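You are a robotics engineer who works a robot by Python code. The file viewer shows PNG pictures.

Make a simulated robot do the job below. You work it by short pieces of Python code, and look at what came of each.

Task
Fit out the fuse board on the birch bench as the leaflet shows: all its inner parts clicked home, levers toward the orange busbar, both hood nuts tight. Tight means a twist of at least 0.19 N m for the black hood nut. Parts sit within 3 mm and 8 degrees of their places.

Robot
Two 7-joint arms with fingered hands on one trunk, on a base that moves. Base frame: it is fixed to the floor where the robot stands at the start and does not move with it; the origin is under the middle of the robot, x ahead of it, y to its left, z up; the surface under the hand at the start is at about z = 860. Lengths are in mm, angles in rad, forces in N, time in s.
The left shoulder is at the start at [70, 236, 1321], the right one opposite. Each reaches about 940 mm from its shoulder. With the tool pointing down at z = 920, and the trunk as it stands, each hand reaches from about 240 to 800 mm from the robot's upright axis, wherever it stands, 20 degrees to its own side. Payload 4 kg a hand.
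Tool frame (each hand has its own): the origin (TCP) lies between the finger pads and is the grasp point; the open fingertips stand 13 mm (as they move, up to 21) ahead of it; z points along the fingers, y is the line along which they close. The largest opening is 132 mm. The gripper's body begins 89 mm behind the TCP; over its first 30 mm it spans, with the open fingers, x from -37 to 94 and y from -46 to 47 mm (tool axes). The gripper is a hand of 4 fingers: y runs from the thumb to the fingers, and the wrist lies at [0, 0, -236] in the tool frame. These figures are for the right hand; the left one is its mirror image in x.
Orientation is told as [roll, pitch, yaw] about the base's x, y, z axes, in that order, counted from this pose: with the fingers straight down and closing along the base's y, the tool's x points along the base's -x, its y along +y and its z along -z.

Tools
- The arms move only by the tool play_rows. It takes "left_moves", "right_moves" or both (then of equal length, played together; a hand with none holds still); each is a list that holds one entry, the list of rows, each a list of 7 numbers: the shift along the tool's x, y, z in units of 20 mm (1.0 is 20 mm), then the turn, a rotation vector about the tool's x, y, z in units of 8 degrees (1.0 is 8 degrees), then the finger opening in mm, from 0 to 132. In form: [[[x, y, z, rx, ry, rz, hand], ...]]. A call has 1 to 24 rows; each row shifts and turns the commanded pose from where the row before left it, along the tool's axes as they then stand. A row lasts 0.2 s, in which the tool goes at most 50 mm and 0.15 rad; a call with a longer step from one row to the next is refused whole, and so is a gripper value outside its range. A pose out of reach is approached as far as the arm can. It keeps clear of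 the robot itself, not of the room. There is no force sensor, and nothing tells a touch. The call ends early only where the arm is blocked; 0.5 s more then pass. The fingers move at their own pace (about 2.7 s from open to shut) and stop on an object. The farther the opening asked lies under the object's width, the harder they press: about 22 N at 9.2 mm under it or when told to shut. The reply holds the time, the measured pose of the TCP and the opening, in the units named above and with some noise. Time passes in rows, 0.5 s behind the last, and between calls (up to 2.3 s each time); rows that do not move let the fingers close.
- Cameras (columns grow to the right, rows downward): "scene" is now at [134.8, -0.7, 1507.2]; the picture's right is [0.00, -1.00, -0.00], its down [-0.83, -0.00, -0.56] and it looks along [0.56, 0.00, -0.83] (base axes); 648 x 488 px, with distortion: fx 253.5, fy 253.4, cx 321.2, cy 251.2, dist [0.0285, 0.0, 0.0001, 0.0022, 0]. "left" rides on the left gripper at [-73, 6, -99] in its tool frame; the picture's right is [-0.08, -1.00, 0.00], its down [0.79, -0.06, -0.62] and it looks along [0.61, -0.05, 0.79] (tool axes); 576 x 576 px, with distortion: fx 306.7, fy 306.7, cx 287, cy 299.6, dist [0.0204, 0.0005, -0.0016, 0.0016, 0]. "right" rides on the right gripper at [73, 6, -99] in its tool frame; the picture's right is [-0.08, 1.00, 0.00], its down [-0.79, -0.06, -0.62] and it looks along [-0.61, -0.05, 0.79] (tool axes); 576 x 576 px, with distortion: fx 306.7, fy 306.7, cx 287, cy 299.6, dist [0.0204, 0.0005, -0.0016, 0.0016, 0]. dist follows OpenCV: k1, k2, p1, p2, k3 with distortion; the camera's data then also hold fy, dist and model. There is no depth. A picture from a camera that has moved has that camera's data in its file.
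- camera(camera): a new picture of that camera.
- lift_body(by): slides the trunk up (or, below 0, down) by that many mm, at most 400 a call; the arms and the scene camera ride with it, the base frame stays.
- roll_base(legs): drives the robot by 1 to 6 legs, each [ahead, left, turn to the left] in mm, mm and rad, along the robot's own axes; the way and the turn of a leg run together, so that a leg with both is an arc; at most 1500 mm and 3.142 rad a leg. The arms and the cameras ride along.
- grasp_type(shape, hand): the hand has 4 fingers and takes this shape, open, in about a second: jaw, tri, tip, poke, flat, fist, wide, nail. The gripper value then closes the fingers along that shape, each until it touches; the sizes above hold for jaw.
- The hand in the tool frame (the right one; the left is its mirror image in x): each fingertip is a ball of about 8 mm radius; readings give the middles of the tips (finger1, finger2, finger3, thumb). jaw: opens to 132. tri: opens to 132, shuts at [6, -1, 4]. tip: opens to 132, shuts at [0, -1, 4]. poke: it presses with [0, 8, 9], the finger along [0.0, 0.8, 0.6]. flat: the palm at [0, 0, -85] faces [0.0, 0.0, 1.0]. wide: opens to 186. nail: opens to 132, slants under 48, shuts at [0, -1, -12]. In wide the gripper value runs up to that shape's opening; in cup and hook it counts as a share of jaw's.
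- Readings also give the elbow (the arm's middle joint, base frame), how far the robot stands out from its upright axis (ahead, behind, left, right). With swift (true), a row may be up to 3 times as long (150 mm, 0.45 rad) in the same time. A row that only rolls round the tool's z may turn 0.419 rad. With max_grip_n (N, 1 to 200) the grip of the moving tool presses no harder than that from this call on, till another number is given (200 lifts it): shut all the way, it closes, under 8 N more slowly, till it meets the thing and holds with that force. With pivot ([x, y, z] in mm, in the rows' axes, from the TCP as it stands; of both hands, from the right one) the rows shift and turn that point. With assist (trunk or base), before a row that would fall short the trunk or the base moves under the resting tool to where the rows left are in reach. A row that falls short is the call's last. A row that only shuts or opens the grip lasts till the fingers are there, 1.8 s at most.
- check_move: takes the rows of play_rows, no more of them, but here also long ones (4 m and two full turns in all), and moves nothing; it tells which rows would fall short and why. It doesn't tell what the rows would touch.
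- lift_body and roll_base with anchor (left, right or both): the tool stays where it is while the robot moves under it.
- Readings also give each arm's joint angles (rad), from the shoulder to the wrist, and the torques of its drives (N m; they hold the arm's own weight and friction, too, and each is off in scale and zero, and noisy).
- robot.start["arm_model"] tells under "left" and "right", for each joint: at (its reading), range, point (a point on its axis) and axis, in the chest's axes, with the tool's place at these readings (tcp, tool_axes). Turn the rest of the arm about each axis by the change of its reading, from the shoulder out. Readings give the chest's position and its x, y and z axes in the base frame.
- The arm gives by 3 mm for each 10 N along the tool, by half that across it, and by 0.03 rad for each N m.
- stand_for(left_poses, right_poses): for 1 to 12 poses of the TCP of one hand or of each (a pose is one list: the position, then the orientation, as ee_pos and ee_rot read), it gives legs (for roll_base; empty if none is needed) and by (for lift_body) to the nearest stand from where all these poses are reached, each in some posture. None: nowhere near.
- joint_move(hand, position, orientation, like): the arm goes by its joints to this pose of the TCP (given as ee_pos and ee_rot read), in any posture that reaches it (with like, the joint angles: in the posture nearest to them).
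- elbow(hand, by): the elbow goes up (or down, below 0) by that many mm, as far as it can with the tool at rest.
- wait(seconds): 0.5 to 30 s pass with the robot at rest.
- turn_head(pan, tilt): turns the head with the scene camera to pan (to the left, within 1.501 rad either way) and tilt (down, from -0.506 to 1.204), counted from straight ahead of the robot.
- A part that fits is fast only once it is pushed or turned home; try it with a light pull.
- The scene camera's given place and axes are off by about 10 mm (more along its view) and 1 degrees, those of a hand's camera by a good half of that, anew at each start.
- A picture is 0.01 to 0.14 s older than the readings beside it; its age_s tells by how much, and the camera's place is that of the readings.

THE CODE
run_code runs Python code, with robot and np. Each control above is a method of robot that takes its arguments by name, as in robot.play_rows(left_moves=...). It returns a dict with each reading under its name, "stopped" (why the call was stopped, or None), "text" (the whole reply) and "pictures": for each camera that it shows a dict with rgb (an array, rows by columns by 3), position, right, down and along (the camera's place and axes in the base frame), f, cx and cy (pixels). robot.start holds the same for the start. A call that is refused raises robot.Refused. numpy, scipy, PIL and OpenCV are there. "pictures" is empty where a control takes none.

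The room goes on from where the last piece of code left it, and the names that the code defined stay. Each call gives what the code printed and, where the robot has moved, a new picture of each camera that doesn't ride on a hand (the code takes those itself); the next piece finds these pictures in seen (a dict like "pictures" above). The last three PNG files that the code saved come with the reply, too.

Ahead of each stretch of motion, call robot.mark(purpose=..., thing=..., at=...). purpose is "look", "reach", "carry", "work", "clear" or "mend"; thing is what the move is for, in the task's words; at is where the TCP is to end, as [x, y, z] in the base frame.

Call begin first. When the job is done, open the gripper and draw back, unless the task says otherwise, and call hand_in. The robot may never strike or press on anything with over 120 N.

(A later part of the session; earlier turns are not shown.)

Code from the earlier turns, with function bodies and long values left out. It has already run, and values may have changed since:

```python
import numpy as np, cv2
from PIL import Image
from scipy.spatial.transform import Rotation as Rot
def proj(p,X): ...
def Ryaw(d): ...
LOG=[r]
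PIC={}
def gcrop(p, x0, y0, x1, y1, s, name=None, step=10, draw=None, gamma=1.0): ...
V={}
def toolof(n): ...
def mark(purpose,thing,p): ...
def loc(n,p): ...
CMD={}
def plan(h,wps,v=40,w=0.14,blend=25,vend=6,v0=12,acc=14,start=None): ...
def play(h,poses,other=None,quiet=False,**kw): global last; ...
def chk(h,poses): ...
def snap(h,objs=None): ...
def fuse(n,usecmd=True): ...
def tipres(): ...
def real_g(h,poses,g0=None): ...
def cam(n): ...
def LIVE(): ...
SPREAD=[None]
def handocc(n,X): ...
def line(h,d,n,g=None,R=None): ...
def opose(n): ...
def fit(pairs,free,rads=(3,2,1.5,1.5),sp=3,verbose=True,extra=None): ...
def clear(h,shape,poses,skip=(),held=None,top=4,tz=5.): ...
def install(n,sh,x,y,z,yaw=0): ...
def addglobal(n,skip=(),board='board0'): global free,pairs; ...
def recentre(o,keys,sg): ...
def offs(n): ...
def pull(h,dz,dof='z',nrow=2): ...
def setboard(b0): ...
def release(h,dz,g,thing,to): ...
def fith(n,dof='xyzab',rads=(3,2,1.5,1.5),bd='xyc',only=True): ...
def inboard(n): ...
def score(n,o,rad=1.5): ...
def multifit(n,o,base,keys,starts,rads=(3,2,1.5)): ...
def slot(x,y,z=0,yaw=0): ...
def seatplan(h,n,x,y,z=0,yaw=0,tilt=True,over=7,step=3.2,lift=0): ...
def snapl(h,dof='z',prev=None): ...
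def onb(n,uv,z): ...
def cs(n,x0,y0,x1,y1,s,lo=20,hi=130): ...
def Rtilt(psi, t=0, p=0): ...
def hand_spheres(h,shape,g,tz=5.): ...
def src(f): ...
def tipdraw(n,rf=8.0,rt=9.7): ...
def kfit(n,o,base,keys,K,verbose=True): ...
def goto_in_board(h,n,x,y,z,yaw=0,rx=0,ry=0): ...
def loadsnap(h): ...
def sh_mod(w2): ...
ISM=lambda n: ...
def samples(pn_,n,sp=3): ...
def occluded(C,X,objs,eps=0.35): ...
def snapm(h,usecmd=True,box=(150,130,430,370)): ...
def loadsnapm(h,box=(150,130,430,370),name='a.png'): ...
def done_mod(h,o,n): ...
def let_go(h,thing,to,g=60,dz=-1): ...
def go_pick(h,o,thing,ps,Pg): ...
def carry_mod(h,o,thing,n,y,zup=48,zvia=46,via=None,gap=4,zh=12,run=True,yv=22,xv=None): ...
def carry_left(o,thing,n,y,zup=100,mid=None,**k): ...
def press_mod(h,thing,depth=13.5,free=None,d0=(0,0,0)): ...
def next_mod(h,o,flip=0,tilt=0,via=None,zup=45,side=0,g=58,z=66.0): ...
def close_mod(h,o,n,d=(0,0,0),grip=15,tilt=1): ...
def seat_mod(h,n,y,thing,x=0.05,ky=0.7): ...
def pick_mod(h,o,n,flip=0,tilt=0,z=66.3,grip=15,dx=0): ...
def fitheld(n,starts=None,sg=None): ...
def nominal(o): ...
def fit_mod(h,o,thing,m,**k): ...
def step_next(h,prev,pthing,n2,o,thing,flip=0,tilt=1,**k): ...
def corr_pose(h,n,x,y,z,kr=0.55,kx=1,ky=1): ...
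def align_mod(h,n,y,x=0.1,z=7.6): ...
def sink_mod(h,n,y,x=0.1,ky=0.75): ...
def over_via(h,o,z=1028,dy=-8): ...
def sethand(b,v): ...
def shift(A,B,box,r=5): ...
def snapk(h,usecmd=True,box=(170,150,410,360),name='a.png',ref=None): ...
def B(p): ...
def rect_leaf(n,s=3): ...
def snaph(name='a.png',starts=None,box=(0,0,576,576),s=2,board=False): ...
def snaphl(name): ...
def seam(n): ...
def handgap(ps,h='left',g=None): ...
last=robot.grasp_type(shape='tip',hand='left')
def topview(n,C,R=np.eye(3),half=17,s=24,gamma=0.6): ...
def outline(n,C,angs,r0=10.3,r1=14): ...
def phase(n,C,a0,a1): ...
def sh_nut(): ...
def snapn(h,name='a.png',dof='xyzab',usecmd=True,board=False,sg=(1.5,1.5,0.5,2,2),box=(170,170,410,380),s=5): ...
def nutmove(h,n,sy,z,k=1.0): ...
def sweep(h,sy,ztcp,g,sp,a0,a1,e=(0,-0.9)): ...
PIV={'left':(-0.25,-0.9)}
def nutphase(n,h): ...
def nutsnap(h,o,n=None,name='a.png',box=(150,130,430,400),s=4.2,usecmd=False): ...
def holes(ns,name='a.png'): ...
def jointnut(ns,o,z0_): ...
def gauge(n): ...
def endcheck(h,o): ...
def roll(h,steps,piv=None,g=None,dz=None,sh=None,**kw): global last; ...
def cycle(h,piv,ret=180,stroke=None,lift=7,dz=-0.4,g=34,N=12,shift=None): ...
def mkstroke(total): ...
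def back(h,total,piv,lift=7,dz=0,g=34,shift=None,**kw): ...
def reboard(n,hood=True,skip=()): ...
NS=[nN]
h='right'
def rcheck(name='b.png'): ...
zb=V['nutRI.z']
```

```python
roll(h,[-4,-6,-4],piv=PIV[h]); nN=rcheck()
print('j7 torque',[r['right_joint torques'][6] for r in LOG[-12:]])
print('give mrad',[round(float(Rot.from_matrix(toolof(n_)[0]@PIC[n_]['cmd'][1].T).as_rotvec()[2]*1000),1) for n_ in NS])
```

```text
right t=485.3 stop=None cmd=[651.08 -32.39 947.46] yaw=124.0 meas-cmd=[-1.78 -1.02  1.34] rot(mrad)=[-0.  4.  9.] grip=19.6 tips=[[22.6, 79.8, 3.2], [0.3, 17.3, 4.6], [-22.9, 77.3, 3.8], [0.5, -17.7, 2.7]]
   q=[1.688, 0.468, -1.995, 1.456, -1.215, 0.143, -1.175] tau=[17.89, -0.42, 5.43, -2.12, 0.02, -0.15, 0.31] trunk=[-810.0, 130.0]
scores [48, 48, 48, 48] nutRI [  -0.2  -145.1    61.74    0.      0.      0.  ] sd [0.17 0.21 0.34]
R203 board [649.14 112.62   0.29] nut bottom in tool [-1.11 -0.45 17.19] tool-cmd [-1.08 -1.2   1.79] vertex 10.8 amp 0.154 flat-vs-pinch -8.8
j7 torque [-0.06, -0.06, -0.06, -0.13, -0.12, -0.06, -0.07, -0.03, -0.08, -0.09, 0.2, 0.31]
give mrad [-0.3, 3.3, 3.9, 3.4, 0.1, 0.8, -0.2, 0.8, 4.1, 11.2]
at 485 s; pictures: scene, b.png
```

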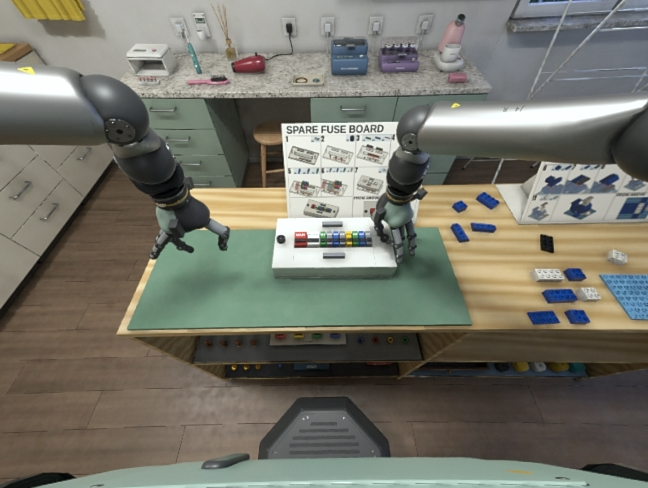

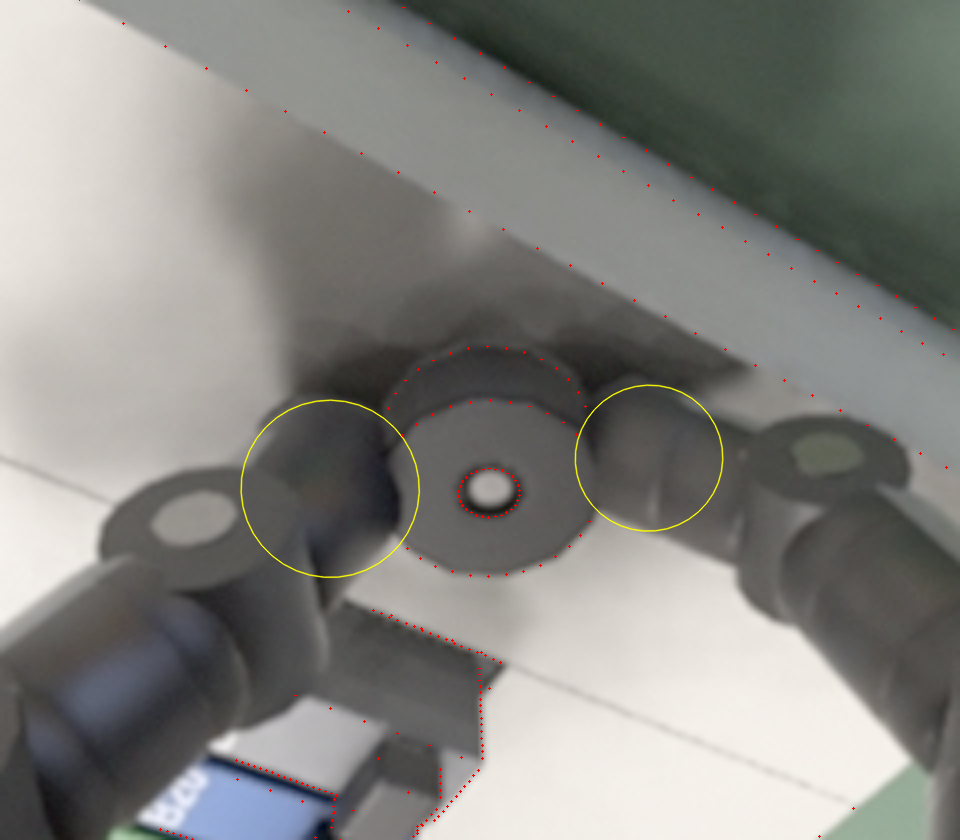

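```python
P0,R0_=CMD[h]; Pk=np.array([545.,-165,1035]); mark('clear','second black hood nut',Pk)
play(h,[(P0,R0_,38)])
nO=nutsnap(h,'nutRI',name='b.png',box=(170,170,410,380),s=4)
wp=[(P0+[0,0,22],R0_,38,14),(P0+[-12,-20,58],Ryaw(118),58,28),(Pk,Ryaw(95),58)]
ps=plan(h,wp,v0=6,vend=8,w=0.145); SPREAD[0]=100; c_=clear(h,'tip',[(p+[-1.5,-0.8,1.5],r,g) for p,r,g in real_g(h,ps)],top=4); SPREAD[0]=None; k_=chk(h,ps); print(len(ps),c_,k_[:50])
if k_.startswith('every') and c_[0][1][0]>3 and last['right_grip_width']>34:
    play(h,ps)
    nS=snap('scene',LIVE()); gcrop(cam(nS),255,200,415,295,8,'a.png',step=0)
    nR=snap('right',LIVE()); fuse(nR); Image.fromarray(PIC[nR]['rgb']).resize((1152,1152),Image.BICUBIC).save('c.png')
```

```text
right t=487.0 stop=None cmd=[651.08 -32.39 947.46] yaw=124.0 meas-cmd=[-1.59 -1.28  1.64] rot(mrad)=[0. 1. 4.] grip=39.8 tips=[[22.2, 102.0, -10.0], [0.2, 26.9, 4.8], [-22.6, 101.9, -11.4], [-0.5, -27.7, 2.4]]
   q=[1.688, 0.469, -1.993, 1.456, -1.215, 0.143, -1.169] tau=[18.41, 0.03, 5.12, -1.87, -0.1, -0.19, -0.08] trunk=[-810.0, 130.0]
scores [73, 73, 73, 73] nutRI [  -0.24 -145.15   61.92    0.      0.      0.  ] sd [0.12 0.2  0.32]
R204 board [648.48 112.74   0.44] nut bottom in tool [-1.4  -0.27 17.28] tool-cmd [-1.13 -1.29  2.05] vertex 11.6 amp 0.176 flat-vs-pinch -7.7
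9 [('nutRI', (8.8, 'midtip')), ('hoodI', (14.0, 'midtip')), ('gr2I', (15.1, 'thumbtip')), ('board', (18.3, 'thumbtip'))] every row is in reach
right fingertips at the last
right t=489.9 stop=None cmd=[ 545. -165. 1035.] yaw=95.0 meas-cmd=[-1.59 -0.51  1.1 ] rot(mrad)=[5. 5. 5.] grip=57.9 tips=[[23.8, 102.5, -12.5], [0.0, 36.9, 4.9], [-23.4, 101.1, -11.2], [0.1, -38.0, 3.1]]
   q=[2.065, 0.944, -2.143, 1.979, -1.307, 0.199, -0.675] tau=[12.41, -5.22, 5.51, -1.8, -0.07, -0.11, -0.08] trunk=[-804.0, 136.0]
at 490 s; pictures: scene, b.png, a.png, c.png
```

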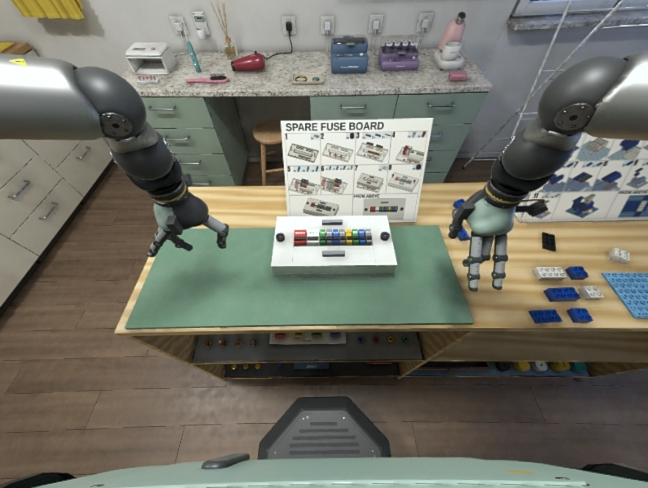

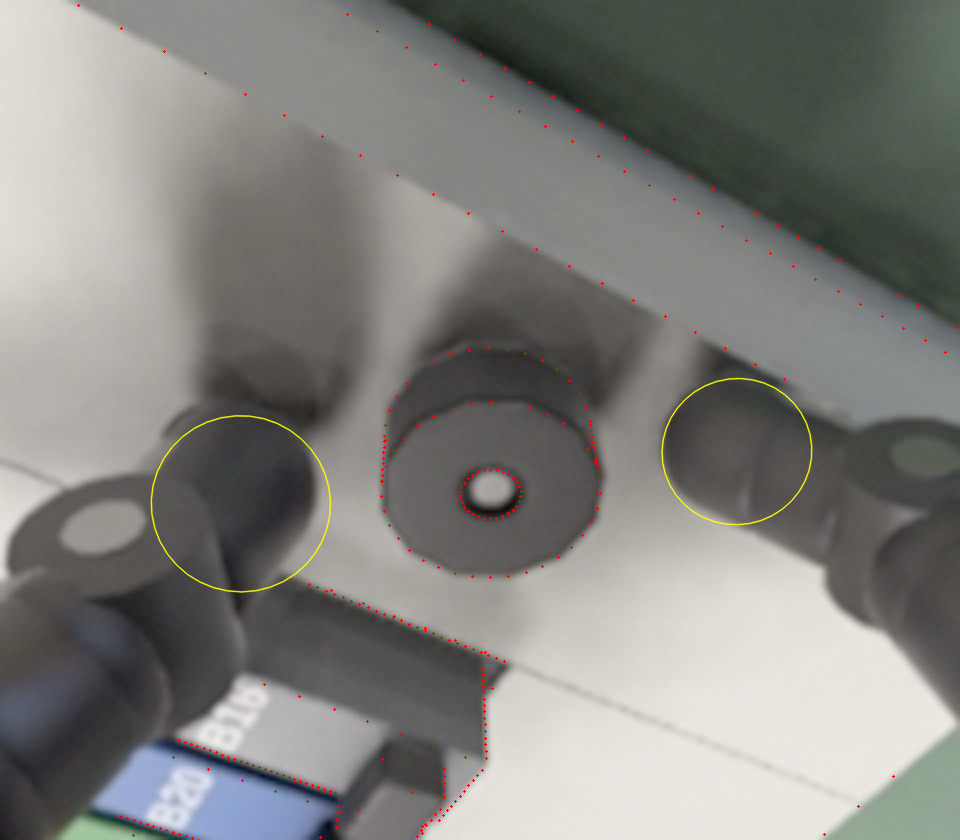

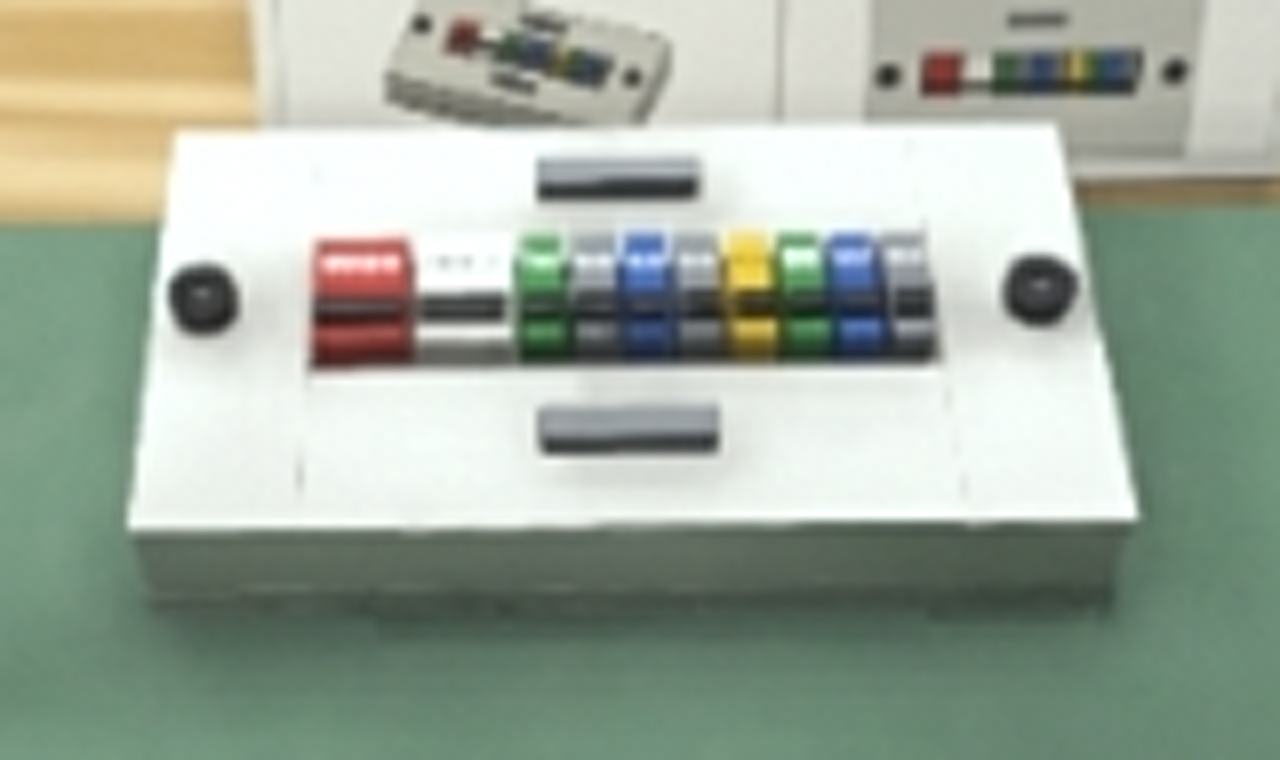

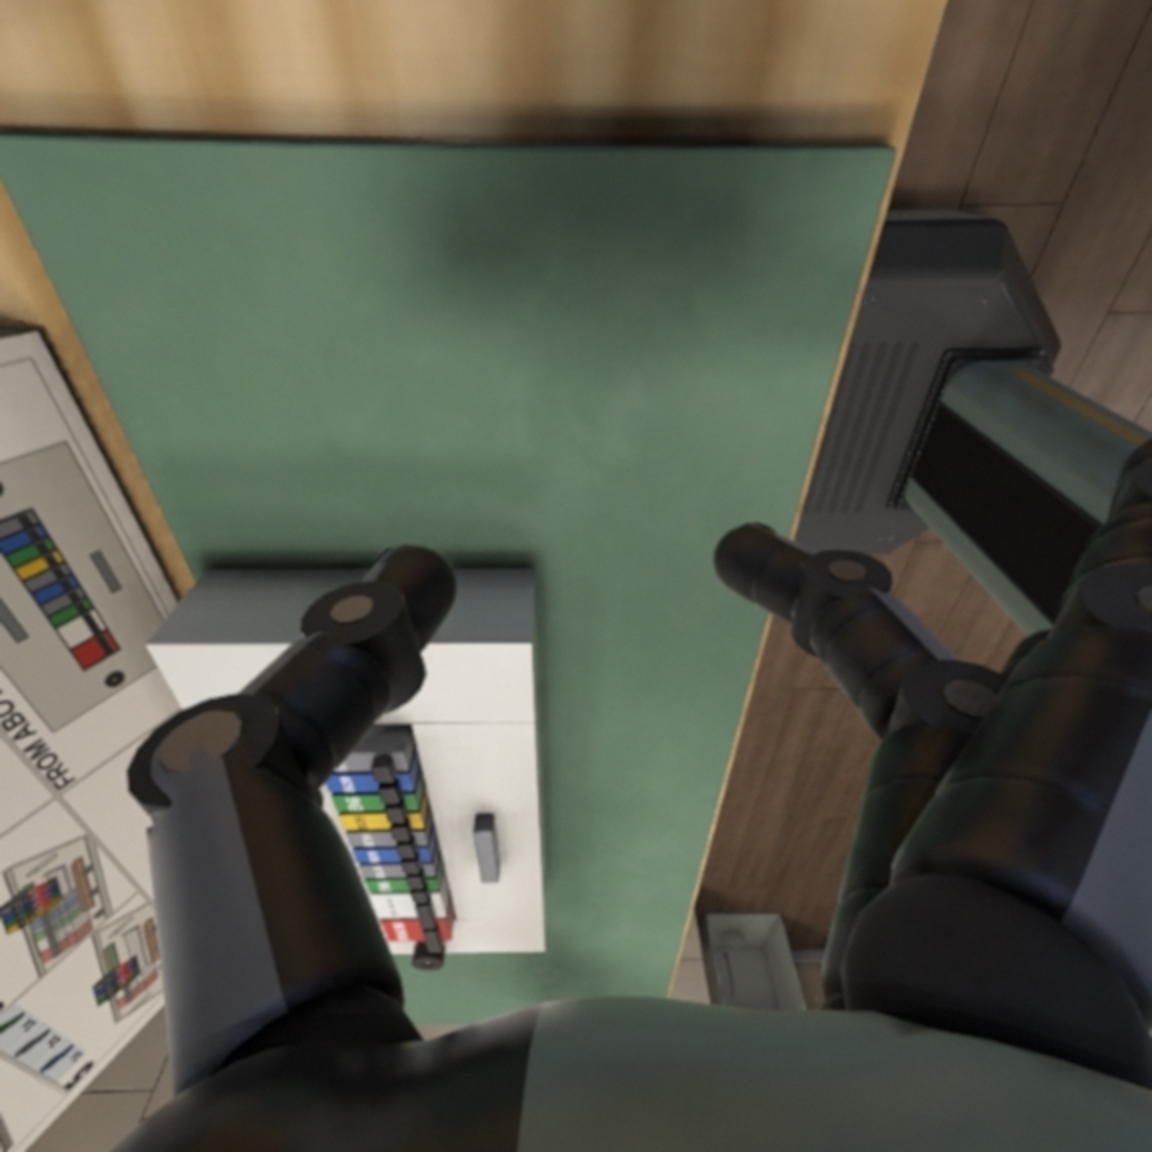

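```python
for n_ in ('S0','S1','S3','S20',nS): print(n_,PIC[n_]['position'].round(0),PIC[n_]['along'].round(2))
def birds(n,s=1.1):
    v=np.arange(950,380,-1/s); w=np.arange(720,-640,-1/s); W_,V_=np.meshgrid(w,v); X=np.stack([V_,W_,0*V_+868],-1).reshape(-1,3)
    uv=proj(cam(n),X).reshape(W_.shape+(2,)).astype(np.float32); return cv2.remap(PIC[n]['rgb'],uv[...,0],uv[...,1],cv2.INTER_CUBIC)
Image.fromarray(np.vstack([birds('S1'),birds(nS)])).save('a.png')
```

```text
S0 [ 129.   41. 1507.] [ 0.53  0.17 -0.83]
S1 [ 197.  142. 1507.] [ 0.56  0.01 -0.83]
S3 [ 195.  142. 1507.] [ 0.56  0.01 -0.83]
S20 [ 196.  142. 1505.] [ 0.56  0.01 -0.83]
S205 [ 195.  141. 1511.] [ 0.56  0.01 -0.83]
at 490 s; pictures: a.png
```

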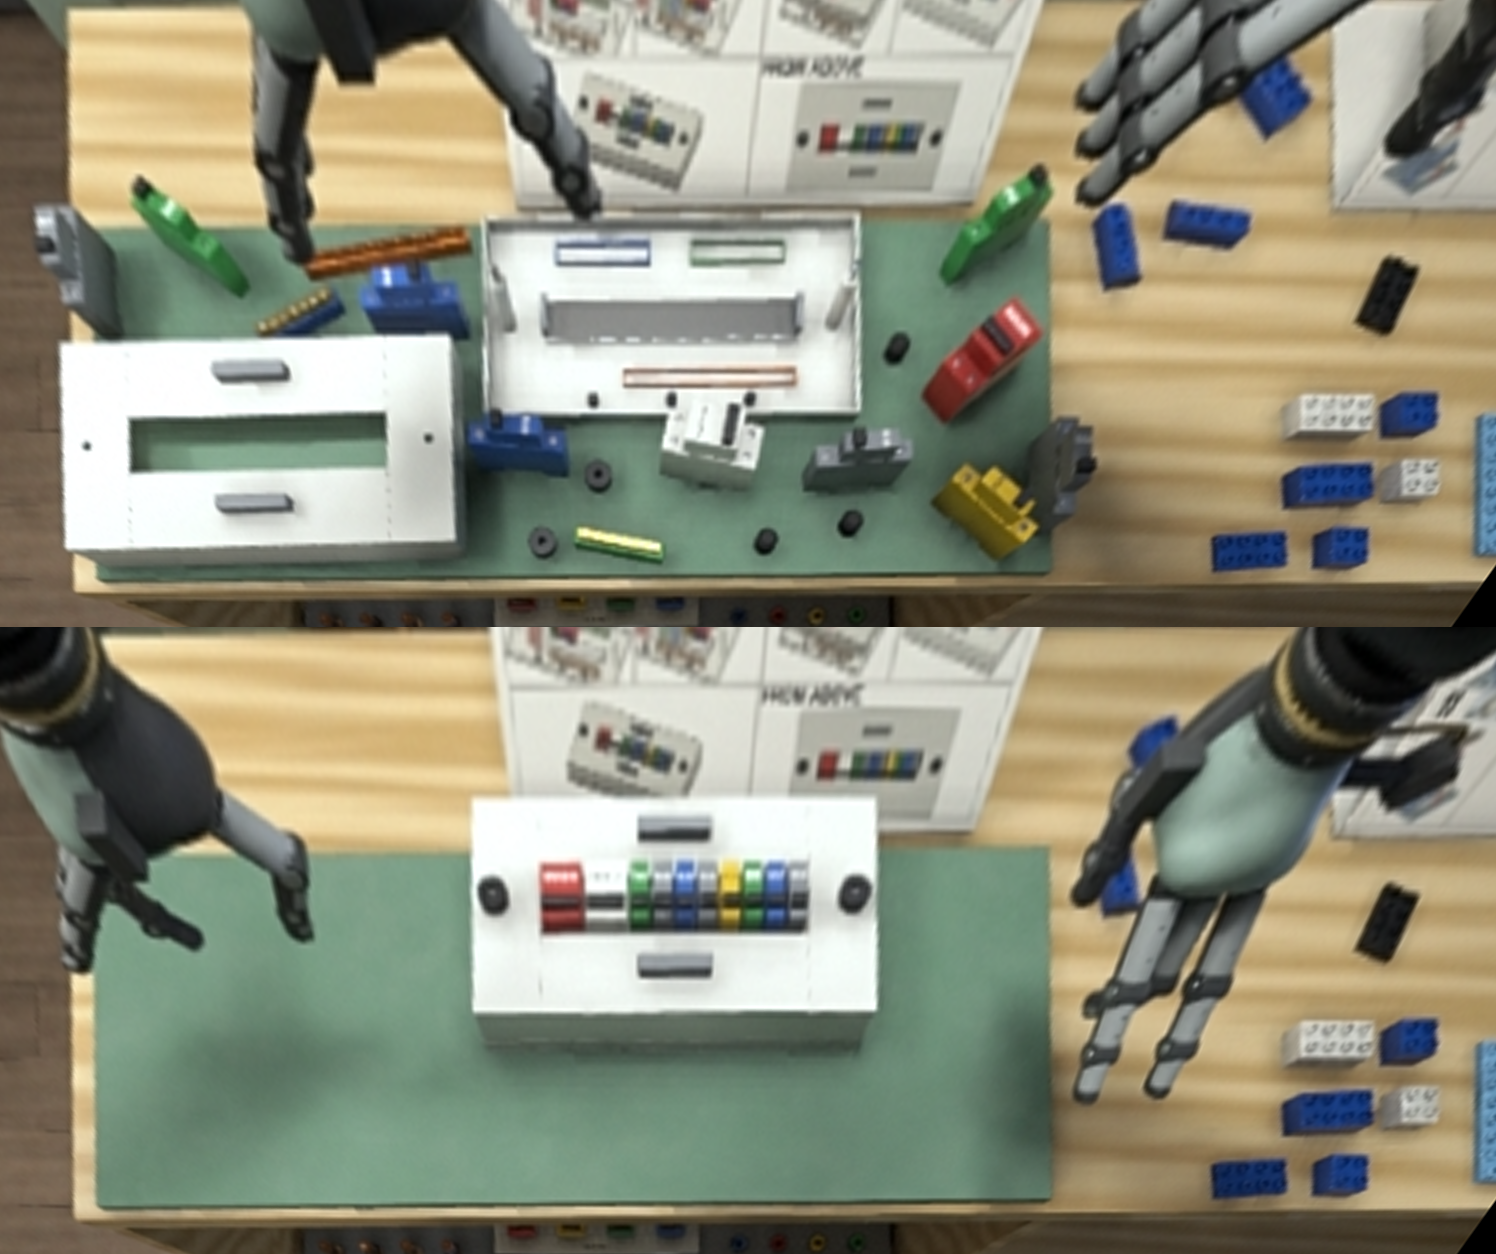

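Request:
hand_in()

```text
Handed in.
```

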